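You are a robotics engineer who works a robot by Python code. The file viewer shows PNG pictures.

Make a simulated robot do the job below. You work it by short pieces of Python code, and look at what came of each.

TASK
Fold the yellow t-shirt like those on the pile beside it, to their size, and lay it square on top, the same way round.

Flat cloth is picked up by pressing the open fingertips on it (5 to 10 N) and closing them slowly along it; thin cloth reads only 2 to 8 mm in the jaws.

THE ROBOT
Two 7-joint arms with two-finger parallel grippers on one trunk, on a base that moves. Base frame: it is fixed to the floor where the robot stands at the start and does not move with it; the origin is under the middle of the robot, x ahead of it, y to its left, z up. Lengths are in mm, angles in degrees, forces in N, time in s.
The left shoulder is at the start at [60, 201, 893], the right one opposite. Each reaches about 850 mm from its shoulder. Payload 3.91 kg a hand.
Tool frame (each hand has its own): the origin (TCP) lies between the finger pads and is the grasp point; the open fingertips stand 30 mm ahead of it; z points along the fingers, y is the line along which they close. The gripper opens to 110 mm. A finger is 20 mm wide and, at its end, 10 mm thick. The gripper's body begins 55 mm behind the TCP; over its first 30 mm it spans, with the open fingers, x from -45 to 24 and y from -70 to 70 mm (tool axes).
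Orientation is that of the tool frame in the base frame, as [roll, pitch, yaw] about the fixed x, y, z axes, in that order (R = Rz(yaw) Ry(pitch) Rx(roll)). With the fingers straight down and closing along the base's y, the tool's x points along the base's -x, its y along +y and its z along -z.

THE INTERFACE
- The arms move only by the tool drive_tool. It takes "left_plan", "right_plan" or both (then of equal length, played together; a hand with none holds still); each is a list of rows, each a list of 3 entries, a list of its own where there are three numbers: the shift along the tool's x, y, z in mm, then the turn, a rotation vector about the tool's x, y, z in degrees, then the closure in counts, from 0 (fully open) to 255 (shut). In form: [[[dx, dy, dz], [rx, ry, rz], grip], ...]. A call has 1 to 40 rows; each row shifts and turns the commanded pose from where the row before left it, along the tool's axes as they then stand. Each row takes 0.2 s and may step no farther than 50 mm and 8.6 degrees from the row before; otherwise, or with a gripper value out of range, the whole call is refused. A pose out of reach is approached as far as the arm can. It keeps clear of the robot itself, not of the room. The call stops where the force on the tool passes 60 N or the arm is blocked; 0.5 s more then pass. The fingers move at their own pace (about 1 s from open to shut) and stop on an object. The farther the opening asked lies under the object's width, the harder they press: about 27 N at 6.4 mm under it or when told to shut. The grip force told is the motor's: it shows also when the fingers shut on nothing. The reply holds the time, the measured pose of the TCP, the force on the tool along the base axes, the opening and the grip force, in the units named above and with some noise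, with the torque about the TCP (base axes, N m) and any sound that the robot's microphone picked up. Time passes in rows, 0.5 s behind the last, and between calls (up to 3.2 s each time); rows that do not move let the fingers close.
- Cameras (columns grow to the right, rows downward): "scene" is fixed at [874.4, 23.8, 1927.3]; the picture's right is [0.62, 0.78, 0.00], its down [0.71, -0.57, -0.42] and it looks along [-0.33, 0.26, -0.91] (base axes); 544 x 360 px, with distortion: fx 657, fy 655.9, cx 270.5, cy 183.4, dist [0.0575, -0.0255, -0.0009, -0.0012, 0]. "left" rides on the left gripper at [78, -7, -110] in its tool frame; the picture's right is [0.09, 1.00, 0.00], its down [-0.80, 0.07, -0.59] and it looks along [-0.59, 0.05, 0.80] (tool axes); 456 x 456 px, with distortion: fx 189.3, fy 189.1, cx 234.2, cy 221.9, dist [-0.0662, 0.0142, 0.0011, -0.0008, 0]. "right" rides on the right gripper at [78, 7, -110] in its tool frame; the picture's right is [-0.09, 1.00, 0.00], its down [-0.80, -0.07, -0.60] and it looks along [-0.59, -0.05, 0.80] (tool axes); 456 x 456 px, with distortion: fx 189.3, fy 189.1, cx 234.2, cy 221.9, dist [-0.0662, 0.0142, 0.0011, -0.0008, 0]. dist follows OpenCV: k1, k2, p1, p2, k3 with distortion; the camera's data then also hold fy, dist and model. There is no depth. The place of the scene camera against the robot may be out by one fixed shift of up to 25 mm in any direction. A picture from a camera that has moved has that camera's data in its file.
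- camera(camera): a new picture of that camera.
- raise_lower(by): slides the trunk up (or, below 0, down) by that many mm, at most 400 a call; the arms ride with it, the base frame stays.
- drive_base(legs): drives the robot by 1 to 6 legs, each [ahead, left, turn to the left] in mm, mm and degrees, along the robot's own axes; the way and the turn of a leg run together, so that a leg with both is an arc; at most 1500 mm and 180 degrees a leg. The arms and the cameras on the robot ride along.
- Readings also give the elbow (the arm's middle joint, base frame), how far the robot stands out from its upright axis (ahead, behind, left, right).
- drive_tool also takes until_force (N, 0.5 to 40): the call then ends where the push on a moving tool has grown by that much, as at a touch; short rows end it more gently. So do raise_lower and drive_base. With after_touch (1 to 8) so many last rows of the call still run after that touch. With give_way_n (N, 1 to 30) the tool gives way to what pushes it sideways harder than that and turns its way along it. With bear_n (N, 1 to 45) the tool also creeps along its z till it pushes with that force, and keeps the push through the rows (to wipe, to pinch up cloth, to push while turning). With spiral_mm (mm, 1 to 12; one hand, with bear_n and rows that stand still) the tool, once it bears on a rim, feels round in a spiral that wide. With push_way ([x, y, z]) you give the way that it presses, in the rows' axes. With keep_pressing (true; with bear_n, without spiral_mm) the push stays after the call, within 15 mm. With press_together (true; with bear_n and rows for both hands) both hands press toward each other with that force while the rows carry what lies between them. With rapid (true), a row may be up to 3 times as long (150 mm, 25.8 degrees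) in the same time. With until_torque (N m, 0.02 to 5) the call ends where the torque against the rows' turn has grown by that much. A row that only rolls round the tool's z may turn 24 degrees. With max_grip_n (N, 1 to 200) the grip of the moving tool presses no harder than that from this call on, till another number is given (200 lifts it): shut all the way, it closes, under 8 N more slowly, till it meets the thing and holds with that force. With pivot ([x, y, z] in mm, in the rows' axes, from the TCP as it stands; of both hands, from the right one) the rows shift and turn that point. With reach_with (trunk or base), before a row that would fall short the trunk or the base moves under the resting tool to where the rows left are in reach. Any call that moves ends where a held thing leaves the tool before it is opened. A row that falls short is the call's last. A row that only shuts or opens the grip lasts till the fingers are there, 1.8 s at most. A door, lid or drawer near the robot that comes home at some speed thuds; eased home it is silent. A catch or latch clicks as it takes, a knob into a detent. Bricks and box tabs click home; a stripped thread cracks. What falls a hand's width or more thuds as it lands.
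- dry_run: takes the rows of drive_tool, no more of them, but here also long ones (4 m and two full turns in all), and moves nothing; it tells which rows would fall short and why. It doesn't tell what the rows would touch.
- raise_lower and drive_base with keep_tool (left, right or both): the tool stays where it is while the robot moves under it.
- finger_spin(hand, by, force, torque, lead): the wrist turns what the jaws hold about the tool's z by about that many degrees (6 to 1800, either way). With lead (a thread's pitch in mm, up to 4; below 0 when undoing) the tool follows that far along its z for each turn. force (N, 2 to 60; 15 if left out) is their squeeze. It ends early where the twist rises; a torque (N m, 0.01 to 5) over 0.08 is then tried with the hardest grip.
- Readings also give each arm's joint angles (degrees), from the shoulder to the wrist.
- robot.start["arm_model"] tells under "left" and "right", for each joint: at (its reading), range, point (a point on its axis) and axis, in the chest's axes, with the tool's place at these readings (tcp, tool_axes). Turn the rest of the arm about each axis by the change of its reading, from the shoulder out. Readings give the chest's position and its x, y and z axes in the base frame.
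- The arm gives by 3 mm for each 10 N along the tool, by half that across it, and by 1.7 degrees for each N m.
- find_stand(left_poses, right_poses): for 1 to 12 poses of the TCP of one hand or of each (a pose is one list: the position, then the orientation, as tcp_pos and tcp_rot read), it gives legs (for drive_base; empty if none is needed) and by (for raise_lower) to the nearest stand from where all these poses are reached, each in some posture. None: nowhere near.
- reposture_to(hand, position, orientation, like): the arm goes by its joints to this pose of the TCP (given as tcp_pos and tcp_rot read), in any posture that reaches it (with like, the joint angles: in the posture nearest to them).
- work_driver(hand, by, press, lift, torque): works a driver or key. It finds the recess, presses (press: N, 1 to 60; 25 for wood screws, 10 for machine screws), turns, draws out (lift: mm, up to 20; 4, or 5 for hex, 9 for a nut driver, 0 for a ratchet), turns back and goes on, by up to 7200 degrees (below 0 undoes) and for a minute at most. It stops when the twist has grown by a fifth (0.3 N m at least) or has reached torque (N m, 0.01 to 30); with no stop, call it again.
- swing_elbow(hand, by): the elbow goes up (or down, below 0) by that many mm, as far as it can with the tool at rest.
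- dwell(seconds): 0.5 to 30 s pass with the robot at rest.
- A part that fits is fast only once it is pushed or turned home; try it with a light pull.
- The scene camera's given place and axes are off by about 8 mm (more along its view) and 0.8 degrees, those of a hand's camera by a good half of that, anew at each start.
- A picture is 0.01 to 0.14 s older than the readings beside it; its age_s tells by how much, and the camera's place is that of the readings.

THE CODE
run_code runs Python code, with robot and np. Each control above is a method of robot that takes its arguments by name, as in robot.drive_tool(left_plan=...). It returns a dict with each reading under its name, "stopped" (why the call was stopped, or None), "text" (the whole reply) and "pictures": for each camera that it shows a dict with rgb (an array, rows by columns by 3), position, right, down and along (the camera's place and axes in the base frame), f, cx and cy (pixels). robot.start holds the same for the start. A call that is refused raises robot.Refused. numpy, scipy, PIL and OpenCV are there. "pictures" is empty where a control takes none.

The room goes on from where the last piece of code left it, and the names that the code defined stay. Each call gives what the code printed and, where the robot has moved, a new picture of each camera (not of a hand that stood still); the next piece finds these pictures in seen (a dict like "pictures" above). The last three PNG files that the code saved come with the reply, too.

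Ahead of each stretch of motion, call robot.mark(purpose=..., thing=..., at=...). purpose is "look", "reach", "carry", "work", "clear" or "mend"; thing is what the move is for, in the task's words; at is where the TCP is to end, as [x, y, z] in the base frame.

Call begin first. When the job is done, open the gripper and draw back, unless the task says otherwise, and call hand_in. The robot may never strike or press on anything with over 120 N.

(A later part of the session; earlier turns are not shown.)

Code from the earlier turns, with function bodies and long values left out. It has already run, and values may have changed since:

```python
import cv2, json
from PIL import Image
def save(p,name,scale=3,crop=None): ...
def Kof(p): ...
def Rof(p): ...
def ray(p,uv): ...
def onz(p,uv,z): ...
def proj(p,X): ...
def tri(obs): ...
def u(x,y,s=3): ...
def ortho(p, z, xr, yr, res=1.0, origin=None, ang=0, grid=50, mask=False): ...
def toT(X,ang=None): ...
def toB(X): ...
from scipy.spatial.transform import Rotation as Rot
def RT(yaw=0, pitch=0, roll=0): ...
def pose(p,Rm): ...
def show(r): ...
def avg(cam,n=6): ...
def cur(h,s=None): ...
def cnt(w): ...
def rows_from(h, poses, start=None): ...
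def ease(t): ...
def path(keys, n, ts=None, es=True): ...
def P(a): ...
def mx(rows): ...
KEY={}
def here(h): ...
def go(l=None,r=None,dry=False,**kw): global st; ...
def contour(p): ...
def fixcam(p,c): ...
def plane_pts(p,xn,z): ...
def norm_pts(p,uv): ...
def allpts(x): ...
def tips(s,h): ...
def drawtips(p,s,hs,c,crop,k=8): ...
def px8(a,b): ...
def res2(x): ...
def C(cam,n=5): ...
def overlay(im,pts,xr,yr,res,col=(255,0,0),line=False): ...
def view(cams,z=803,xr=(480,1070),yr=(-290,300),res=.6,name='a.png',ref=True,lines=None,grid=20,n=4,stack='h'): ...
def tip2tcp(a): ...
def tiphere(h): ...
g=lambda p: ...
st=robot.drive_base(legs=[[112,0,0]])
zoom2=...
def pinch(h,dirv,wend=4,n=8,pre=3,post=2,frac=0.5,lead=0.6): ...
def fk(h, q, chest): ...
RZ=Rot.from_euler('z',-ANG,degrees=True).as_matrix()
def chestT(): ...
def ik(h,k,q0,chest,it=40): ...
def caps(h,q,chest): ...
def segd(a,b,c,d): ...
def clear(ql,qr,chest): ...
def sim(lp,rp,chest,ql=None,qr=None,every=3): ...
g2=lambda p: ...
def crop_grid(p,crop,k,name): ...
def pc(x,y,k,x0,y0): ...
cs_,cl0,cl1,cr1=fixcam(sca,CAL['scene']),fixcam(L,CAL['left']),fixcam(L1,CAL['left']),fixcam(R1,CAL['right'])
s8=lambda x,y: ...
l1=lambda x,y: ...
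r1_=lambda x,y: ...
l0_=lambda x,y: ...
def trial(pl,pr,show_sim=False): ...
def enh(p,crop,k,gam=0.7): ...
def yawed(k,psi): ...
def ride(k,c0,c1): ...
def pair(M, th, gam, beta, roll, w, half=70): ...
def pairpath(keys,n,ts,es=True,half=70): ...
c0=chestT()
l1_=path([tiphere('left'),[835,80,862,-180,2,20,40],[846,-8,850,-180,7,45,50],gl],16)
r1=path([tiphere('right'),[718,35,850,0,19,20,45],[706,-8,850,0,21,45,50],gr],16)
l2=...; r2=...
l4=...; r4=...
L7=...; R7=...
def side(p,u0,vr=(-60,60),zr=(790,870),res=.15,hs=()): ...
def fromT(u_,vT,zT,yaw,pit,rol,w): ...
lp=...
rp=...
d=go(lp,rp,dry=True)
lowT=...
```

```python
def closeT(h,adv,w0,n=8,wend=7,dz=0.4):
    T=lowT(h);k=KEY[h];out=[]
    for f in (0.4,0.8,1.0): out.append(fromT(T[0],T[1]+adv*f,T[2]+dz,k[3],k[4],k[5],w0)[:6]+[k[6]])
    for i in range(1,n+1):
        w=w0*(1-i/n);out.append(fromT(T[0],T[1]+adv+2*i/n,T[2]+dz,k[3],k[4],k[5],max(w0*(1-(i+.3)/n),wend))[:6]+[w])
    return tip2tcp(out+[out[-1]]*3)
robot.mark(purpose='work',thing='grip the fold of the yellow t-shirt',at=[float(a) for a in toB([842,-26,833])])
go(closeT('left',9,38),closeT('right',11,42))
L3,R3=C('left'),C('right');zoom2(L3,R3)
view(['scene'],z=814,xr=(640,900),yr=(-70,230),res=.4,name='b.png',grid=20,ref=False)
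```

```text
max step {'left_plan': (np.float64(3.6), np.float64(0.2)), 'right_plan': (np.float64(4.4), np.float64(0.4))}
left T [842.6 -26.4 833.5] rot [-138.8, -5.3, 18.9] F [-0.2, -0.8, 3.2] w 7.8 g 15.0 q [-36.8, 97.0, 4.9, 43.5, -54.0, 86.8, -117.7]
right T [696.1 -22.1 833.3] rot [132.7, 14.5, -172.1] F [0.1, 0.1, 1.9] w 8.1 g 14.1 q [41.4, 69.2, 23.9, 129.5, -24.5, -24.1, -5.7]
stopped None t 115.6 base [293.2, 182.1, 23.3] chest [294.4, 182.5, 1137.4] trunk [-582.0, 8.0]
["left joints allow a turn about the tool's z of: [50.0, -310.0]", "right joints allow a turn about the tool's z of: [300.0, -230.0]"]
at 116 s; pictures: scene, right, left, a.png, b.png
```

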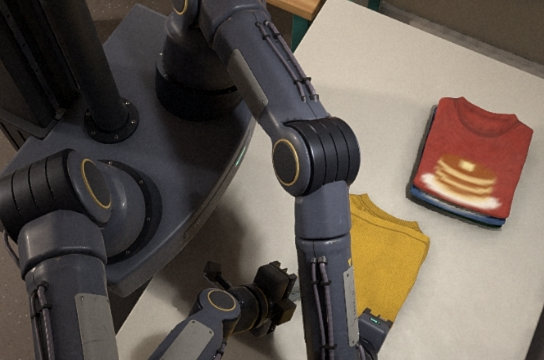

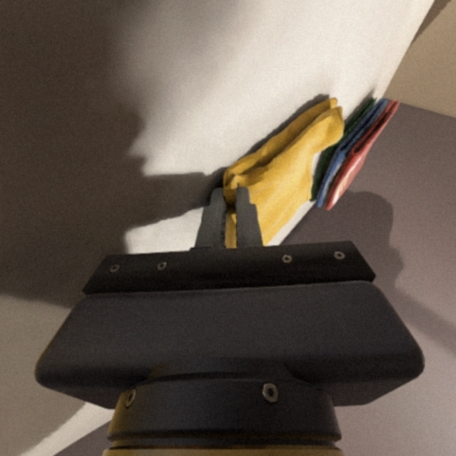

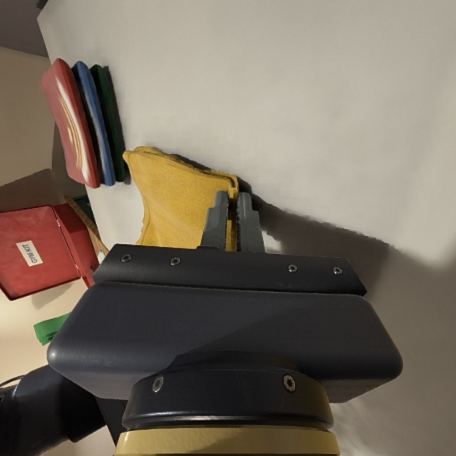

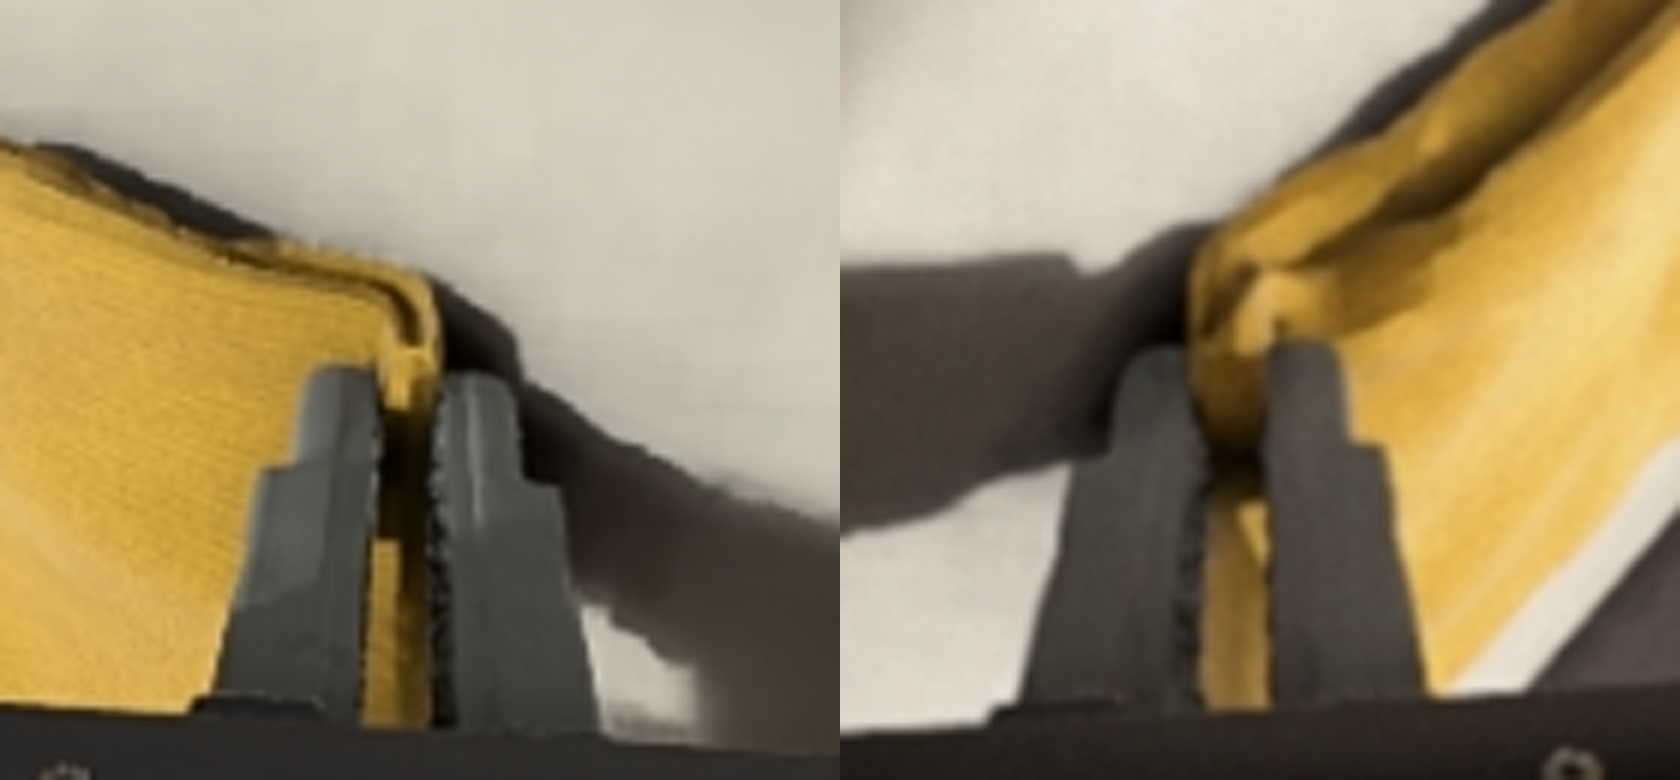

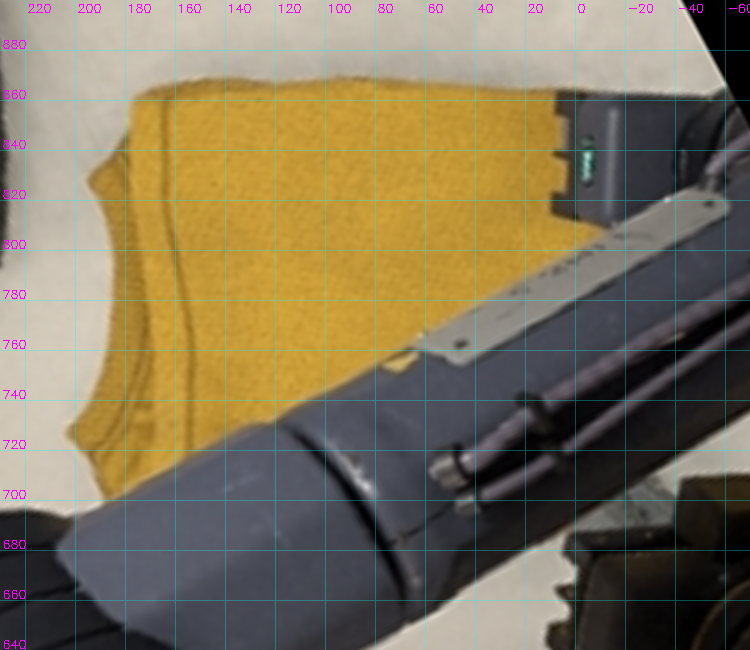

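```python
l0,r0=tiphere('left'),tiphere('right');print(l0.round(1),r0.round(1))
HALF=np.linalg.norm(l0[:2]-r0[:2])/2;print(HALF)
keys=[[776,30,890,-2,13,8,28,0],[776,85,995,-1,10,9,8,0],[776,125,1095,0,8,9,0,0]]
ks=[pair(k[:3],*k[3:],half=HALF) for k in keys]
lp=tip2tcp(path([l0]+[k[0] for k in ks],22,[0,1,2,3]));rp=tip2tcp(path([r0]+[k[1] for k in ks],22,[0,1,2,3]))
sim(lp,rp,chestT(),every=4)
d=go(lp,rp,dry=True)
if 'every row' in d['text']:
    robot.mark(purpose='carry',thing='folded yellow t-shirt',at=[float(a) for a in toB(lp[-1,:3])])
    go(lp,rp)
    S7,L7,R7=C('scene',6),C('left',4),C('right',4)
    save(S7,'a.png',4,(200,0,544,300));Image.fromarray(np.hstack([enh(L7,(130,90,340,270),4),enh(R7,(130,90,340,270),4,.9)])).save('b.png')
```

```text
[ 846.2   -6.9  811.  -180.     7.    41.     0. ] [706.9  -2.3 813.5   0.   21.   45.    0. ]
69.71551811417598
0 err 0 0 (64, 'fore', 'wrist') [ -37   96    5   45  -54   86 -118] [ 39  68  23 130 -22 -26  -6]
4 err 0 0 (68, 'fore', 'wrist') [ -34   86    7   57  -54   81 -117] [ 22  60  20 135  -5 -31  -5]
8 err 0 0 (69, 'fore', 'wrist') [ -29   71   10   71  -52   74 -118] [ -8  45  13 137  26 -25  -7]
12 err 0 0 (62, 'fore', 'wrist') [ -17   53   17   81  -44   70 -128] [-86  50 -55 125  55  22  -7]
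16 err 0 0 (47, 'fore', 'wrist') [ -10   44   22   81  -37   73 -136] [-99  57 -70 112  41  46  11]
20 err 0 0 (31, 'fore', 'wrist') [  -7   40   24   79  -33   78 -141] [-101   58  -75  104   35   57   16]
21 err 0 0 (29, 'fore', 'wrist') [  -7   39   24   78  -33   79 -141] [-101   58  -75  103   35   58   16]
max step {'left_plan': (np.float64(23.8), np.float64(4.3)), 'right_plan': (np.float64(23.5), np.float64(4.1))}
every row is in reach
max step {'left_plan': (np.float64(23.8), np.float64(4.3)), 'right_plan': (np.float64(23.5), np.float64(4.1))}
left T [ 846.8  126.7 1123.8] rot [-180.0, 1.1, 23.1] F [-0.5, 0.0, -0.3] w 7.0 g 13.6 q [-7.5, 38.7, 24.0, 78.5, -32.5, 78.9, -141.5]
right T [ 695.5  126.3 1122.8] rot [180.0, 17.2, -156.7] F [0.1, -0.1, -0.2] w 7.6 g 13.0 q [-94.0, 43.8, -56.7, 103.4, 11.9, 51.2, 34.8]
stopped None t 121.9 base [293.2, 182.1, 23.3] chest [293.3, 184.4, 1137.0] trunk [-582.0, 8.0]
["left joints allow a turn about the tool's z of: [40.0, -320.0]", "right joints allow a turn about the tool's z of: [0.0, -250.0]"]
at 122 s; pictures: scene, right, left, a.png, b.png
```

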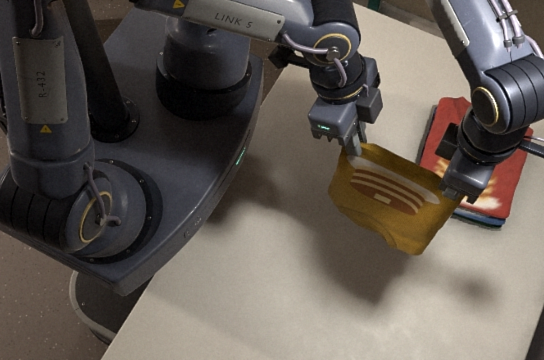

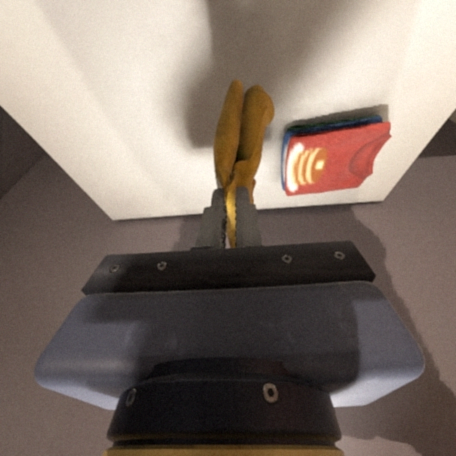

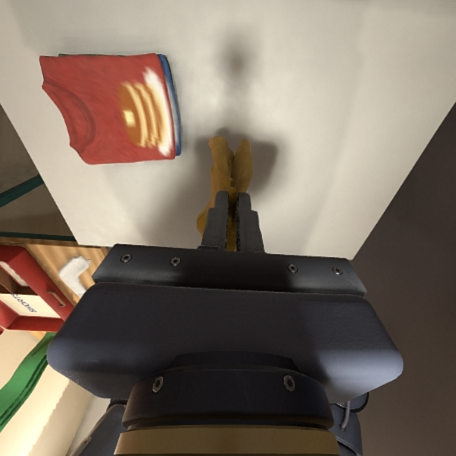

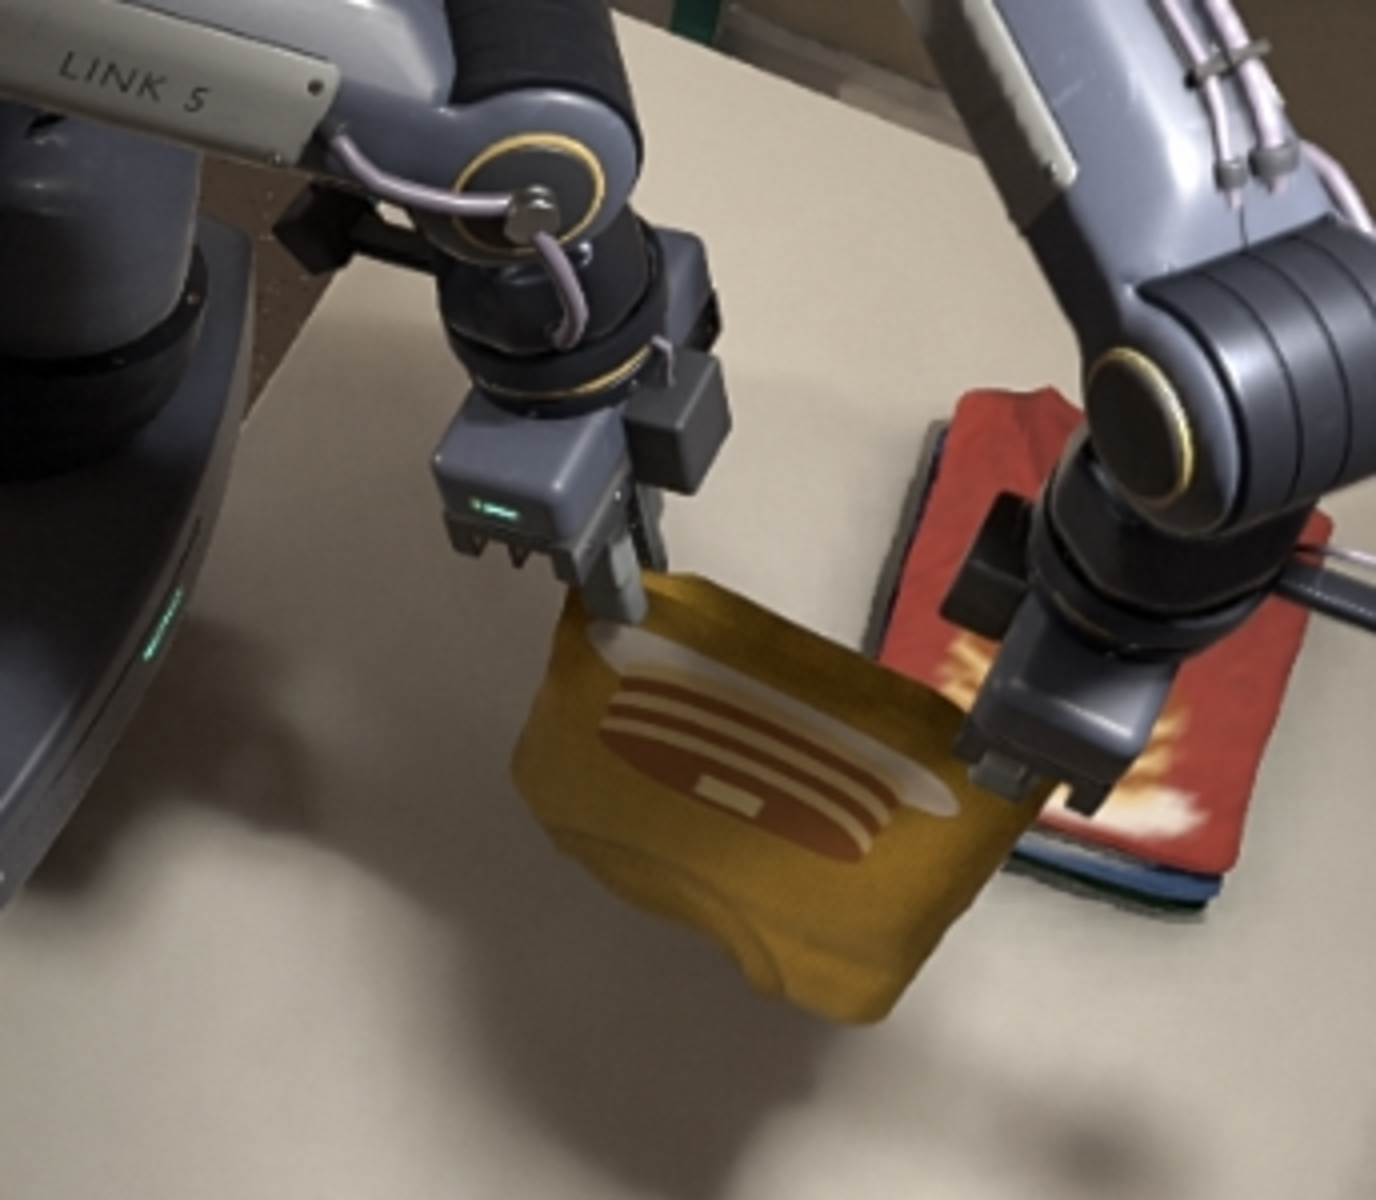

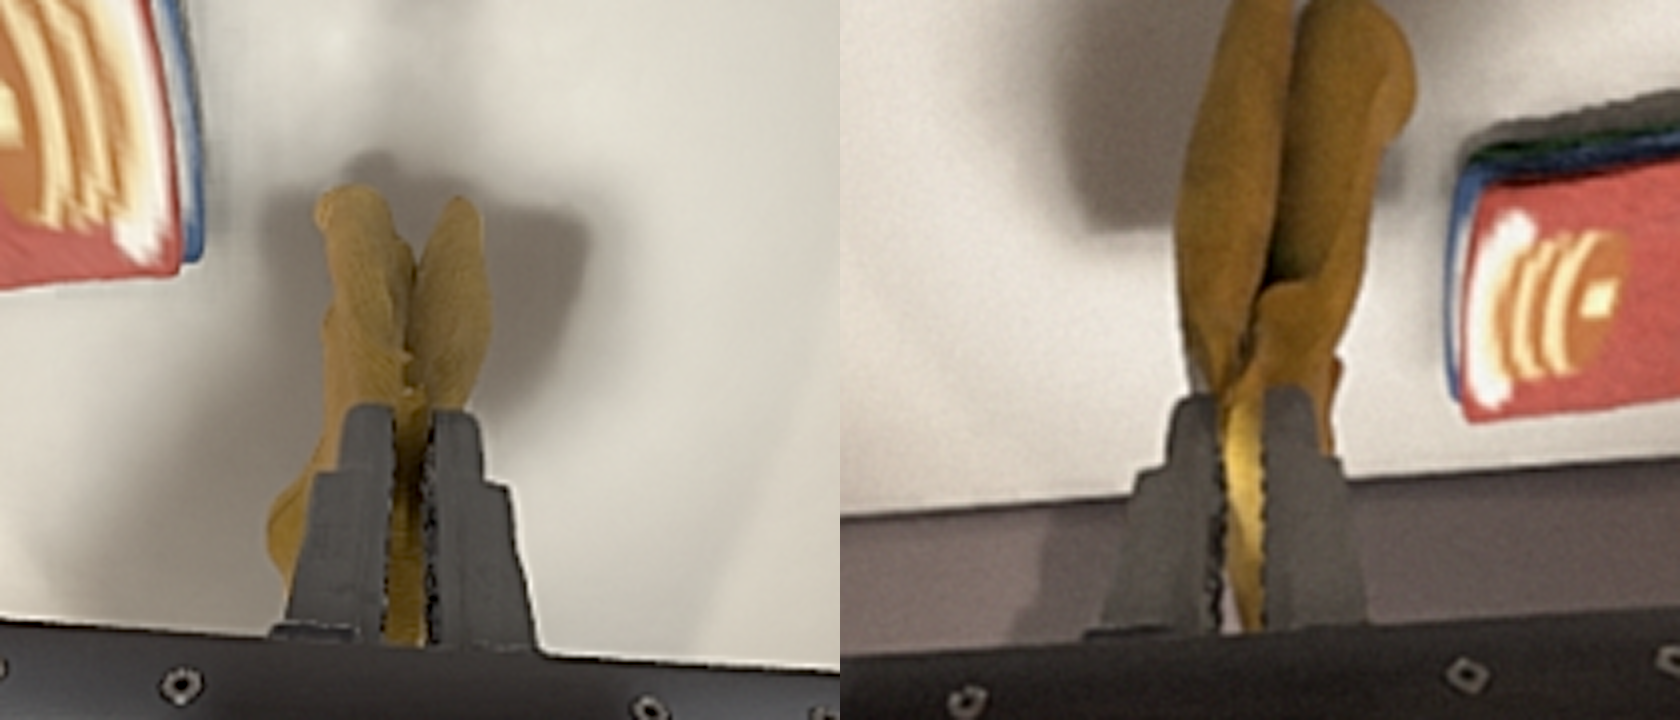

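```python
c0=chestT();c1=np.array([378,232,1137,14.])
m=ride(np.r_[(tiphere('left')[:3]+tiphere('right')[:3])/2,0,0,0,0],c0,c1);print(m.round())
PSI=5.3;AX=np.array([-np.sin(np.radians(PSI)),np.cos(np.radians(PSI))]);FOLD=np.array([876,243.])
def onpile(s,z): return [*(FOLD+AX*s),z]
TH=180+PSI
l3,r3=pairpath([[*m[:3],c1[3],8,9,0,0],[805,470,1100,100,0,9,0,0],[*onpile(262,1085),TH,8,8,-12,0]],30,[0,1,2],half=HALF)
ql,qr=sim(tip2tcp(l3),tip2tcp(r3),c1,every=4)
l4,r4=pairpath([[*onpile(262,1085),TH,8,8,-12,0],[*onpile(240,1040),TH,7,8,-16,0],[*onpile(130,985),TH,3,8,-32,0],[*onpile(18,878),TH,0,8,-48,0]],20,[0,1,2.5,4],half=HALF)
print('lay');ql,qr=sim(tip2tcp(l4),tip2tcp(r4),c1,ql,qr,every=3);print(l4[-1].round(),r4[-1].round())
```

```text
[ 780.  408. 1094.   14.   -0.   -0.    0.]
0 err 0 0 (37, 'fore', 'wrist') [  -6   38   24   78  -30   78 -141] [-92  44 -56 102  11  53  32]
4 err 0 0 (57, 'fore', 'wrist') [  -3   37   21   77  -26   79 -131] [-85  40 -50 101   9  53  15]
8 err 0 0 (83, 'fore', 'wrist') [   0   33   17   79  -21   78 -116] [-72  37 -40  97   8  56 -12]
12 err 0 0 (76, 'wrist', 'wrist') [  2  27  11  85 -17  74 -95] [-56  39 -30  86   8  62 -44]
16 err 0 0 (71, 'wrist', 'wrist') [  0  20   6  94 -15  66 -68] [-44  47 -20  70   6  71 -74]
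20 err 0 0 (77, 'wrist', 'wrist') [ -7  14   1 104 -20  55 -35] [ -38   56  -14   54    2   77 -100]
24 err 0 0 (69, 'wrist', 'fore') [-17  14  -2 110 -32  51   3] [ -35   63   -9   40   -1   81 -122]
28 err 0 0 (35, 'wrist', 'fore') [-24  17  -5 110 -39  52  29] [ -34   70   -6   30   -3   84 -137]
29 err 0 0 (28, 'wrist', 'fore') [-25  18  -5 109 -40  53  32] [ -34   71   -5   28   -3   85 -139]
lay
0 err 0 0 (29, 'wrist', 'fore') [-25  18  -5 110 -41  52  33] [ -34   71   -5   29   -3   84 -139]
3 err 0 0 (33, 'wrist', 'fore') [-27  22  -6 111 -44  50  38] [ -32   68   -5   37   -3   77 -141]
6 err 0 0 (35, 'wrist', 'fore') [-32  29  -7 111 -48  50  47] [ -28   64   -3   50   -1   67 -145]
9 err 0 0 (32, 'wrist', 'fore') [-41  41  -6 105 -49  58  57] [ -16   57    2   65    4   57 -157]
12 err 0 0 (32, 'wrist', 'fore') [-48  57  -5  94 -47  68  63] [  -2   55    9   74   10   51 -172]
15 err 0 0 (37, 'wrist', 'fore') [-52  72  -5  81 -45  76  65] [  22   62   33   76   -9   50 -172]
18 err 0 0 (30, 'wrist', 'fore') [-54  84  -5  67 -44  83  65] [  36   72   48   74  -24   54 -172]
19 err 0 0 (27, 'wrist', 'fore') [-55  87  -5  64 -44  84  65] [  39   75   51   73  -27   55 -172]
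[805. 254. 878.   4.   4.  48.   0.] [944. 267. 878. 184. -12.  47.   0.]
at 122 s; pictures: none, as the robot has not moved
```

```python
b0=toT(st['robot x, y, heading'][:2]);disp=np.array([378,232])-b0
ab=Rot.from_euler('z',-6.5,degrees=True).apply(np.r_[disp,0])[:2]/0.9975;print(ab)
robot.mark(purpose='carry',thing='folded yellow t-shirt',at=[float(a) for a in toB([850,425,1124])])
c0=chestT()
st=robot.drive_base(legs=[[float(ab[0]),float(ab[1]),14.0]]);show(st);c1=chestT();print(c1.round(1))
for h in ('left','right'):
    M=Rot.from_matrix(RZ@cur(h)[1]@np.array([[-1,0,0],[0,1,0],[0,0,-1.]]).T).as_euler('XYZ',degrees=True)
    y=M[2]+360*round((KEY[h][3]+14-M[2])/360);KEY[h][3:6]=[y,-M[1],M[0]];print(h,tiphere(h).round(1))
S7,L7,R7=C('scene',6),C('left',6),C('right',6)
view([S7,L7,R7],z=856,xr=(740,1000),yr=(210,490),res=.45,ref=False)
```

```text
[ 57.04813815 175.85015742]
left T [ 848.9  432.8 1123.3] rot [179.5, 1.0, 37.2] F [-0.7, -0.2, -0.7] w 6.7 g 12.6 q [-7.2, 38.5, 24.1, 78.8, -32.3, 78.3, -141.6]
right T [ 702.6  395.3 1122.4] rot [-179.6, 17.1, -142.3] F [0.0, 0.0, -0.2] w 7.3 g 13.1 q [-93.8, 44.0, -56.6, 103.1, 11.7, 51.5, 34.7]
stopped None t 124.4 base [252.0, 366.9, 37.1] chest [252.3, 368.1, 1137.0] trunk [-581.0, 9.0]
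[ 377.3  238.3 1137.    13.8]
left [ 8.4850e+02  4.3240e+02  1.0933e+03 -1.6610e+02 -9.0000e-01 -7.0000e-01
  0.0000e+00]
right [ 711.2  397.3 1093.7   14.9   16.7    4.     0. ]
at 127 s; pictures: scene, right, left, a.png
```

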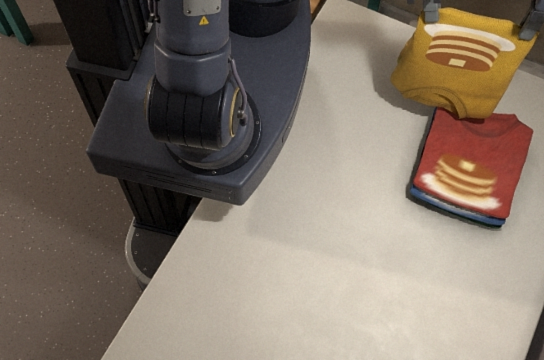

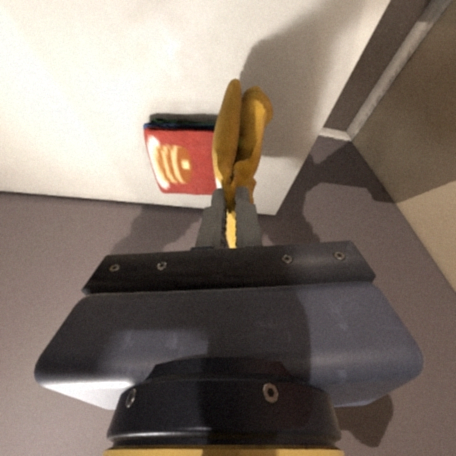

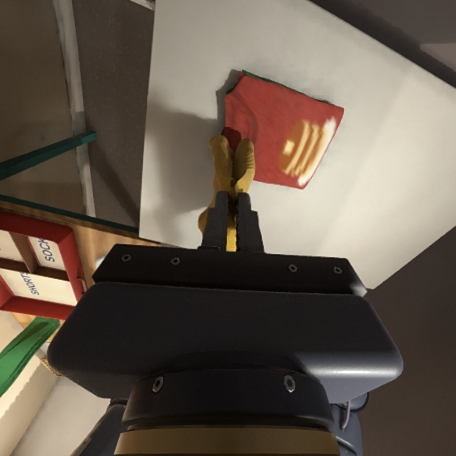

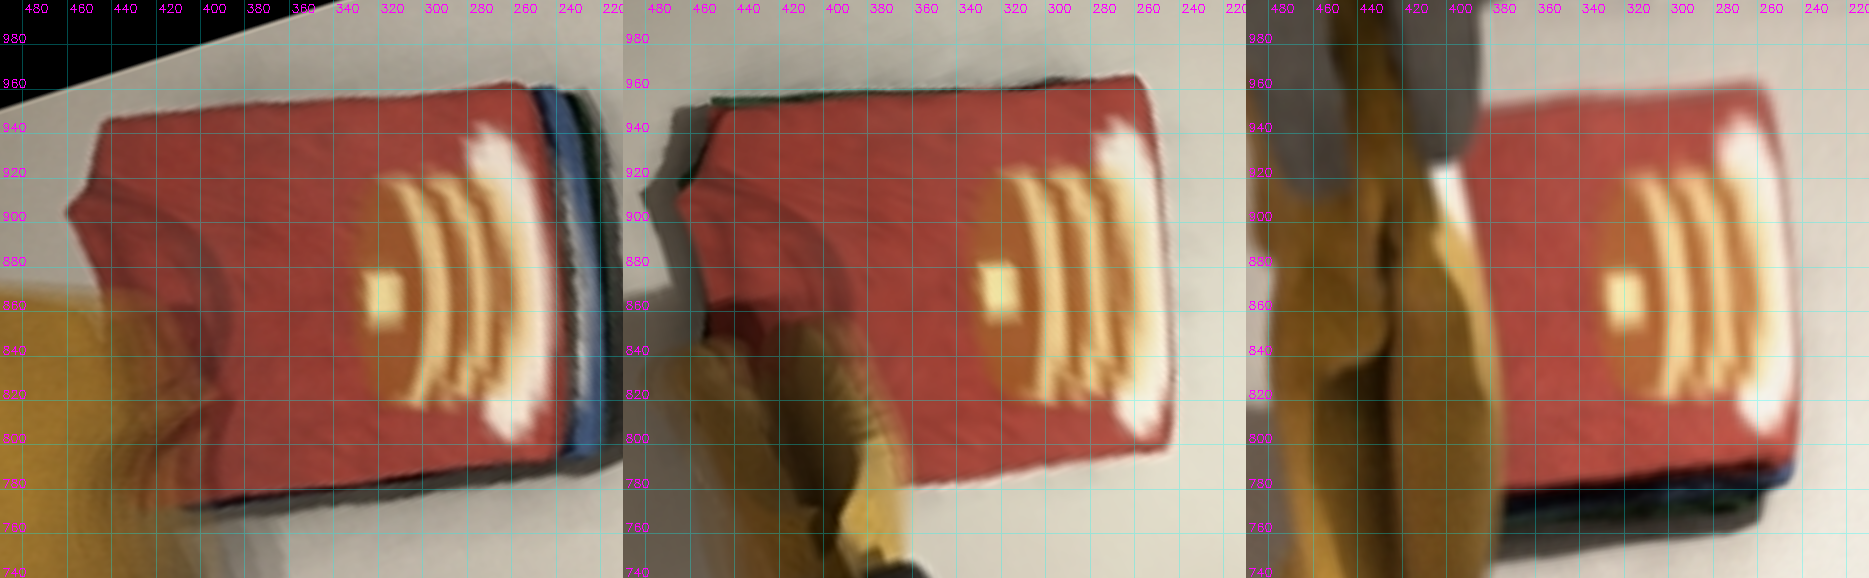

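```python
FOLD=np.array([878.5,243.])
l0,r0=tiphere('left'),tiphere('right');M0=(l0[:3]+r0[:3])/2;th0=np.degrees(np.arctan2(*(l0-r0)[[1,0]]));print(M0,th0,np.linalg.norm((l0-r0)[:2])/2)
l3,r3=pairpath([[*M0,th0,8,9,0,0],[808,472,1100,100,0,9,0,0],[*onpile(262,1082),TH,8,8,-12,0]],32,[0,1,2],half=HALF+0.5)
lp,rp=tip2tcp(l3),tip2tcp(r3)
ql,qr=sim(lp,rp,chestT(),every=8)
d=go(lp,rp,dry=True)
l4,r4=pairpath([[*onpile(262,1082),TH,8,8,-12,0],[*onpile(240,1040),TH,7,8,-16,0],[*onpile(130,985),TH,3,8,-32,0],[*onpile(18,878),TH,0,8,-48,0]],8,[0,1,2.5,4],half=HALF)
d2=go(np.vstack([lp,tip2tcp(l4)]),np.vstack([rp,tip2tcp(r4)]),dry=True)
if 'every row' in d['text'] and 'every row' in d2['text']:
    robot.mark(purpose='carry',thing='folded yellow t-shirt',at=[float(a) for a in toB(lp[-1,:3])])
    go(lp,rp)
    S7,L7,R7=C('scene',1),C('left',1),C('right',1)
    save(S7,'a.png',4,(300,0,544,240));Image.fromarray(np.hstack([enh(L7,(130,60,340,270),4),enh(R7,(130,60,340,270),4,.9)])).save('b.png')
```

```text
[ 779.82593255  414.88007997 1093.5163098 ] 14.33673971292162 70.86377752643139
0 err 0 0 (38, 'fore', 'wrist') [  -6   38   24   79  -30   78 -141] [-92  45 -55 102  11  53  32]
8 err 0 0 (81, 'fore', 'wrist') [   0   34   17   78  -22   79 -118] [-73  37 -42  98   8  55  -8]
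16 err 0 0 (73, 'wrist', 'wrist') [  1  22   7  91 -15  69 -75] [-46  44 -23  75   7  69 -67]
24 err 0 0 (81, 'wrist', 'fore') [-14  13  -1 108 -27  51 -10] [ -36   60  -11   46    0   79 -114]
31 err 0 0 (28, 'wrist', 'fore') [-27  19  -6 109 -40  52  33] [ -33   70   -5   29   -3   84 -140]
max step {'left_plan': (np.float64(9.8), np.float64(6.9)), 'right_plan': (np.float64(12.9), np.float64(6.9))}
every row is in reach
max step {'left_plan': (np.float64(62.6), np.float64(7.7)), 'right_plan': (np.float64(62.7), np.float64(7.7))}
every row is in reach
max step {'left_plan': (np.float64(9.8), np.float64(6.9)), 'right_plan': (np.float64(12.9), np.float64(6.9))}
left T [ 776.9  490.8 1110.5] rot [168.2, 15.7, -154.7] F [0.3, -0.5, -0.4] w 5.0 g 26.9 q [-26.4, 18.3, -4.9, 109.7, -40.8, 52.5, 34.1]
right T [ 925.6  503.7 1111.6] rot [-168.6, 0.0, 28.4] F [-0.2, -0.3, -0.1] w 6.7 g 10.3 q [-32.9, 69.3, -3.4, 30.4, -5.3, 83.3, -139.2]
stopped None t 134.0 base [252.1, 366.7, 37.1] chest [253.1, 368.0, 1137.3] trunk [-581.0, 9.0]
["left joints allow a turn about the tool's z of: [210.0, -220.0]", "right joints allow a turn about the tool's z of: [320.0, -30.0]"]
at 134 s; pictures: scene, right, left, a.png, b.png
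```

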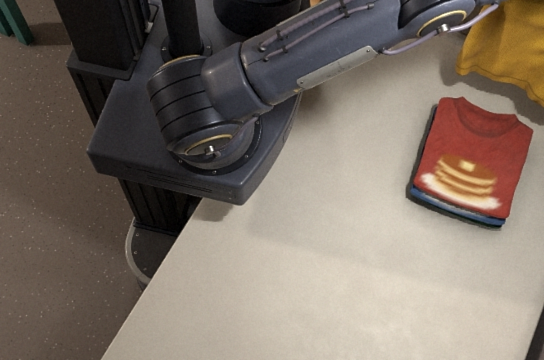

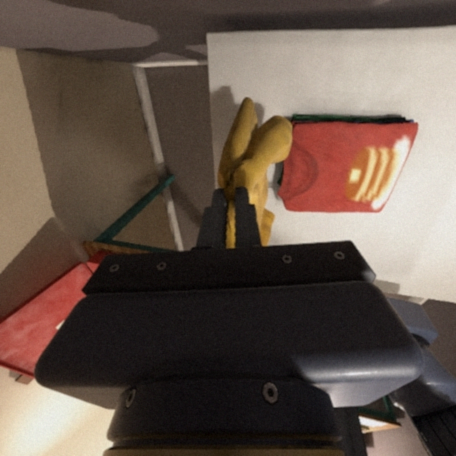

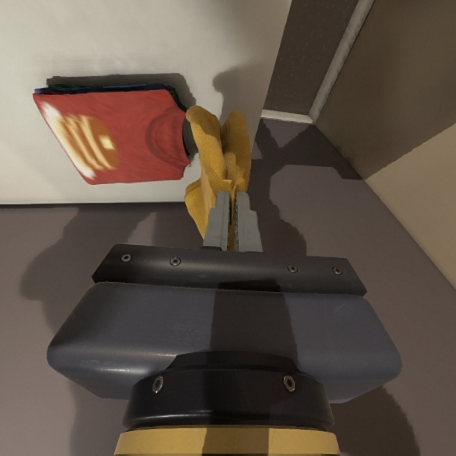

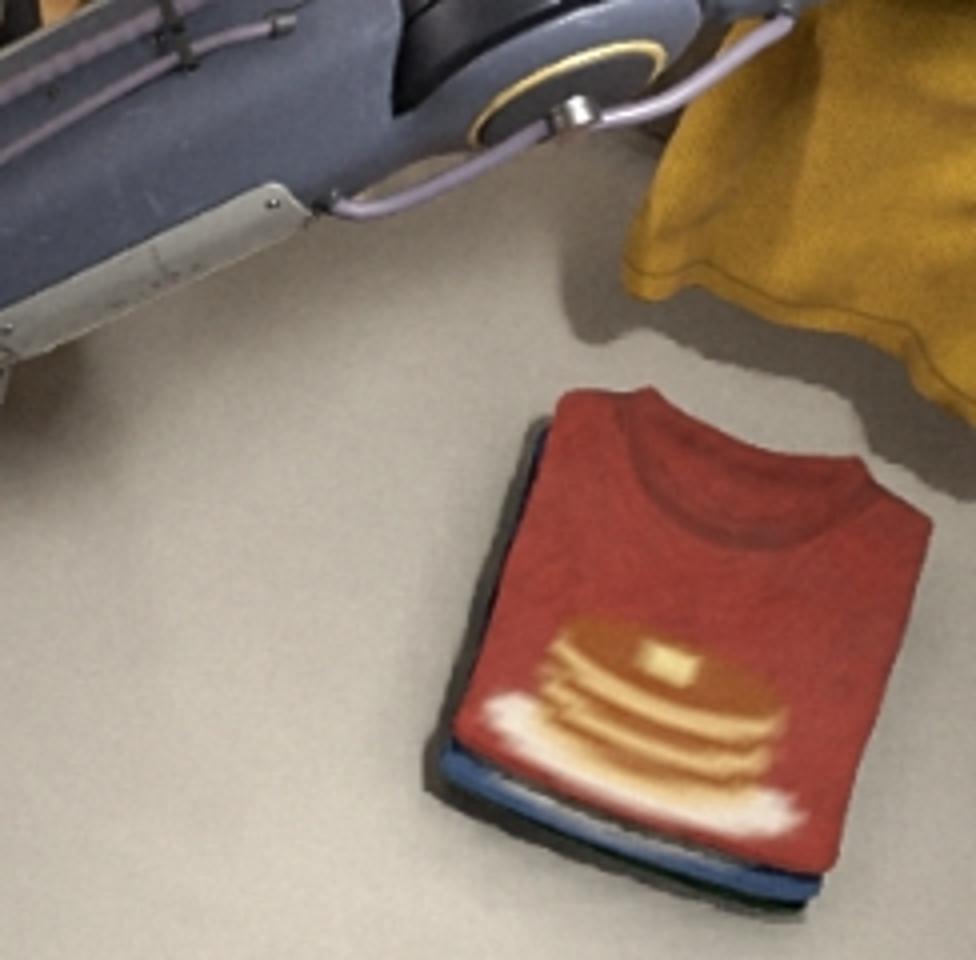

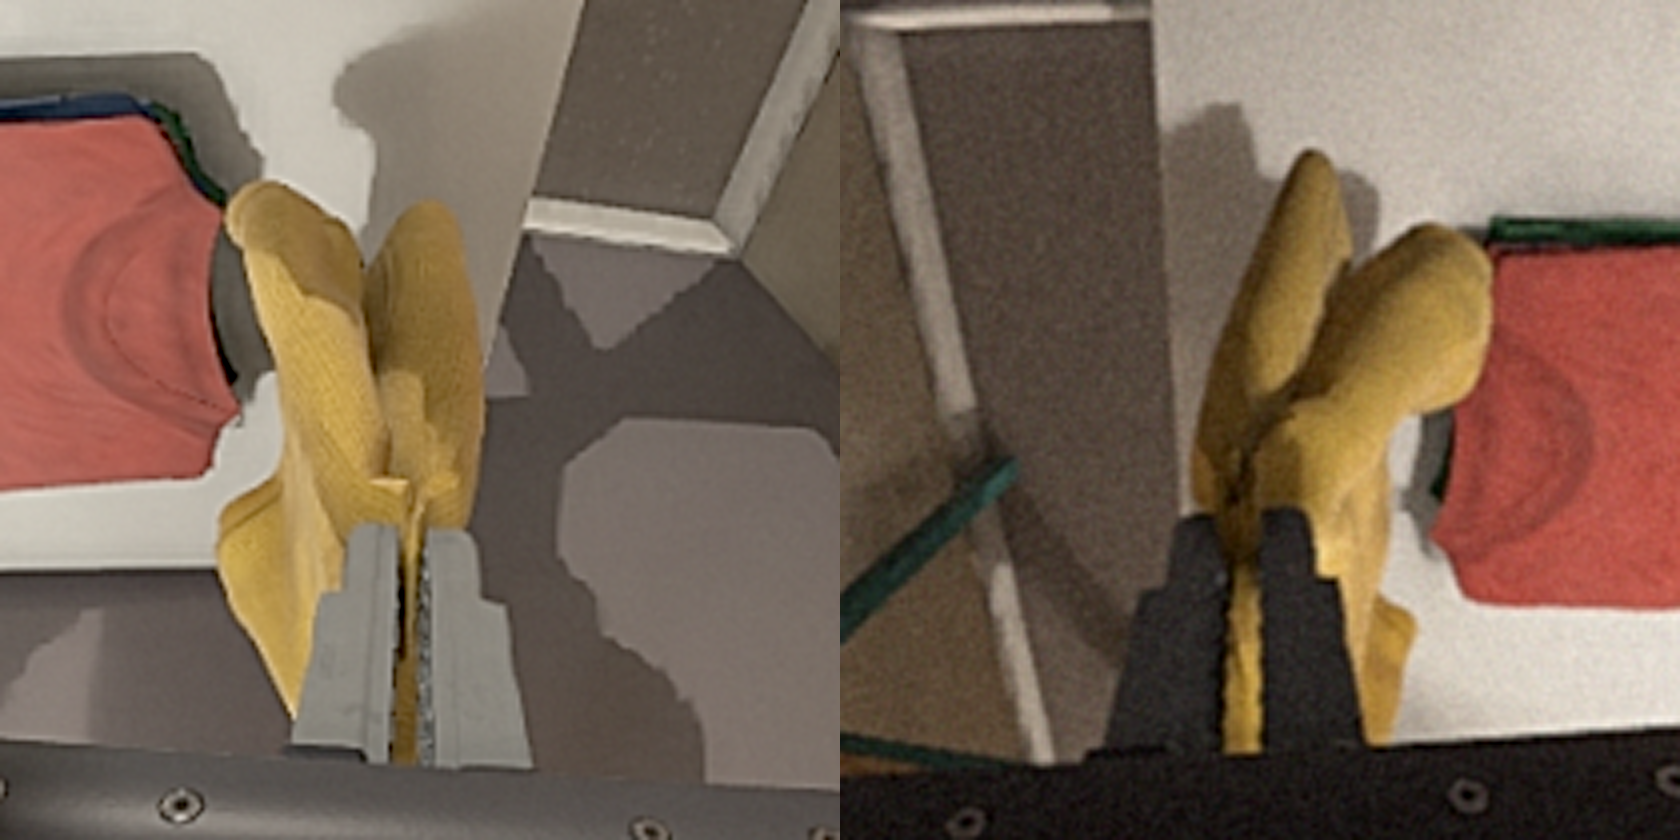

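```python
l4,r4=pairpath([[*onpile(262,1082),TH,8,8,-12,0],[*onpile(252,1042),TH,7,8,-14,0],[*onpile(195,1018),TH,5,8,-22,0],[*onpile(125,985),TH,3,8,-33,0],[*onpile(62,936),TH,1,8,-43,0],[*onpile(19,880),TH,0,8,-48,0]],26,[0,.7,1.5,2.5,3.5,4.5],half=HALF+0.5)
lp,rp=tip2tcp(l4),tip2tcp(r4)
d=go(lp,rp,dry=True)
if 'every row' in d['text']:
    robot.mark(purpose='carry',thing='folded yellow t-shirt onto the pile',at=[float(a) for a in toB(lp[-1,:3])])
    go(lp,rp)
    S7,L7,R7=C('scene',3),C('left',3),C('right',3)
    save(S7,'a.png',5,(344,40,544,260));Image.fromarray(np.hstack([enh(L7,(130,60,400,270),3.3),enh(R7,(60,60,330,270),3.3,.9)])).save('b.png')
    PILE=np.array([[794,246],[772.6,434.3],[806,457.4],[853,447],[905.6,465.2],[946.3,443.7],[964,260],[877,243]])
    view([S7,L7,R7],z=868,xr=(740,1000),yr=(200,500),res=.5,ref=False,lines=[PILE],name='c.png')
```

```text
max step {'left_plan': (np.float64(19.9), np.float64(2.6)), 'right_plan': (np.float64(19.9), np.float64(2.6))}
every row is in reach
max step {'left_plan': (np.float64(19.9), np.float64(2.6)), 'right_plan': (np.float64(19.9), np.float64(2.6))}
left T [805.2 232.7 900.8] rot [132.0, 5.3, -157.5] F [0.6, -1.6, 0.3] w 4.8 g 26.9 q [-55.1, 86.3, -5.3, 63.9, -42.9, 84.2, 64.2]
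right T [954.  246.9 900.5] rot [-131.7, 5.5, 34.5] F [0.3, -0.3, 0.3] w 6.4 g 9.8 q [38.4, 74.4, 50.7, 72.9, -26.3, 55.6, -172.4]
stopped None t 140.7 base [252.1, 366.7, 37.1] chest [254.7, 365.9, 1137.9] trunk [-581.0, 9.0]
["left joints allow a turn about the tool's z of: [240.0, -130.0]", "right joints allow a turn about the tool's z of: [360.0, -10.0]"]
at 141 s; pictures: scene, right, left, a.png, b.png, c.png
```

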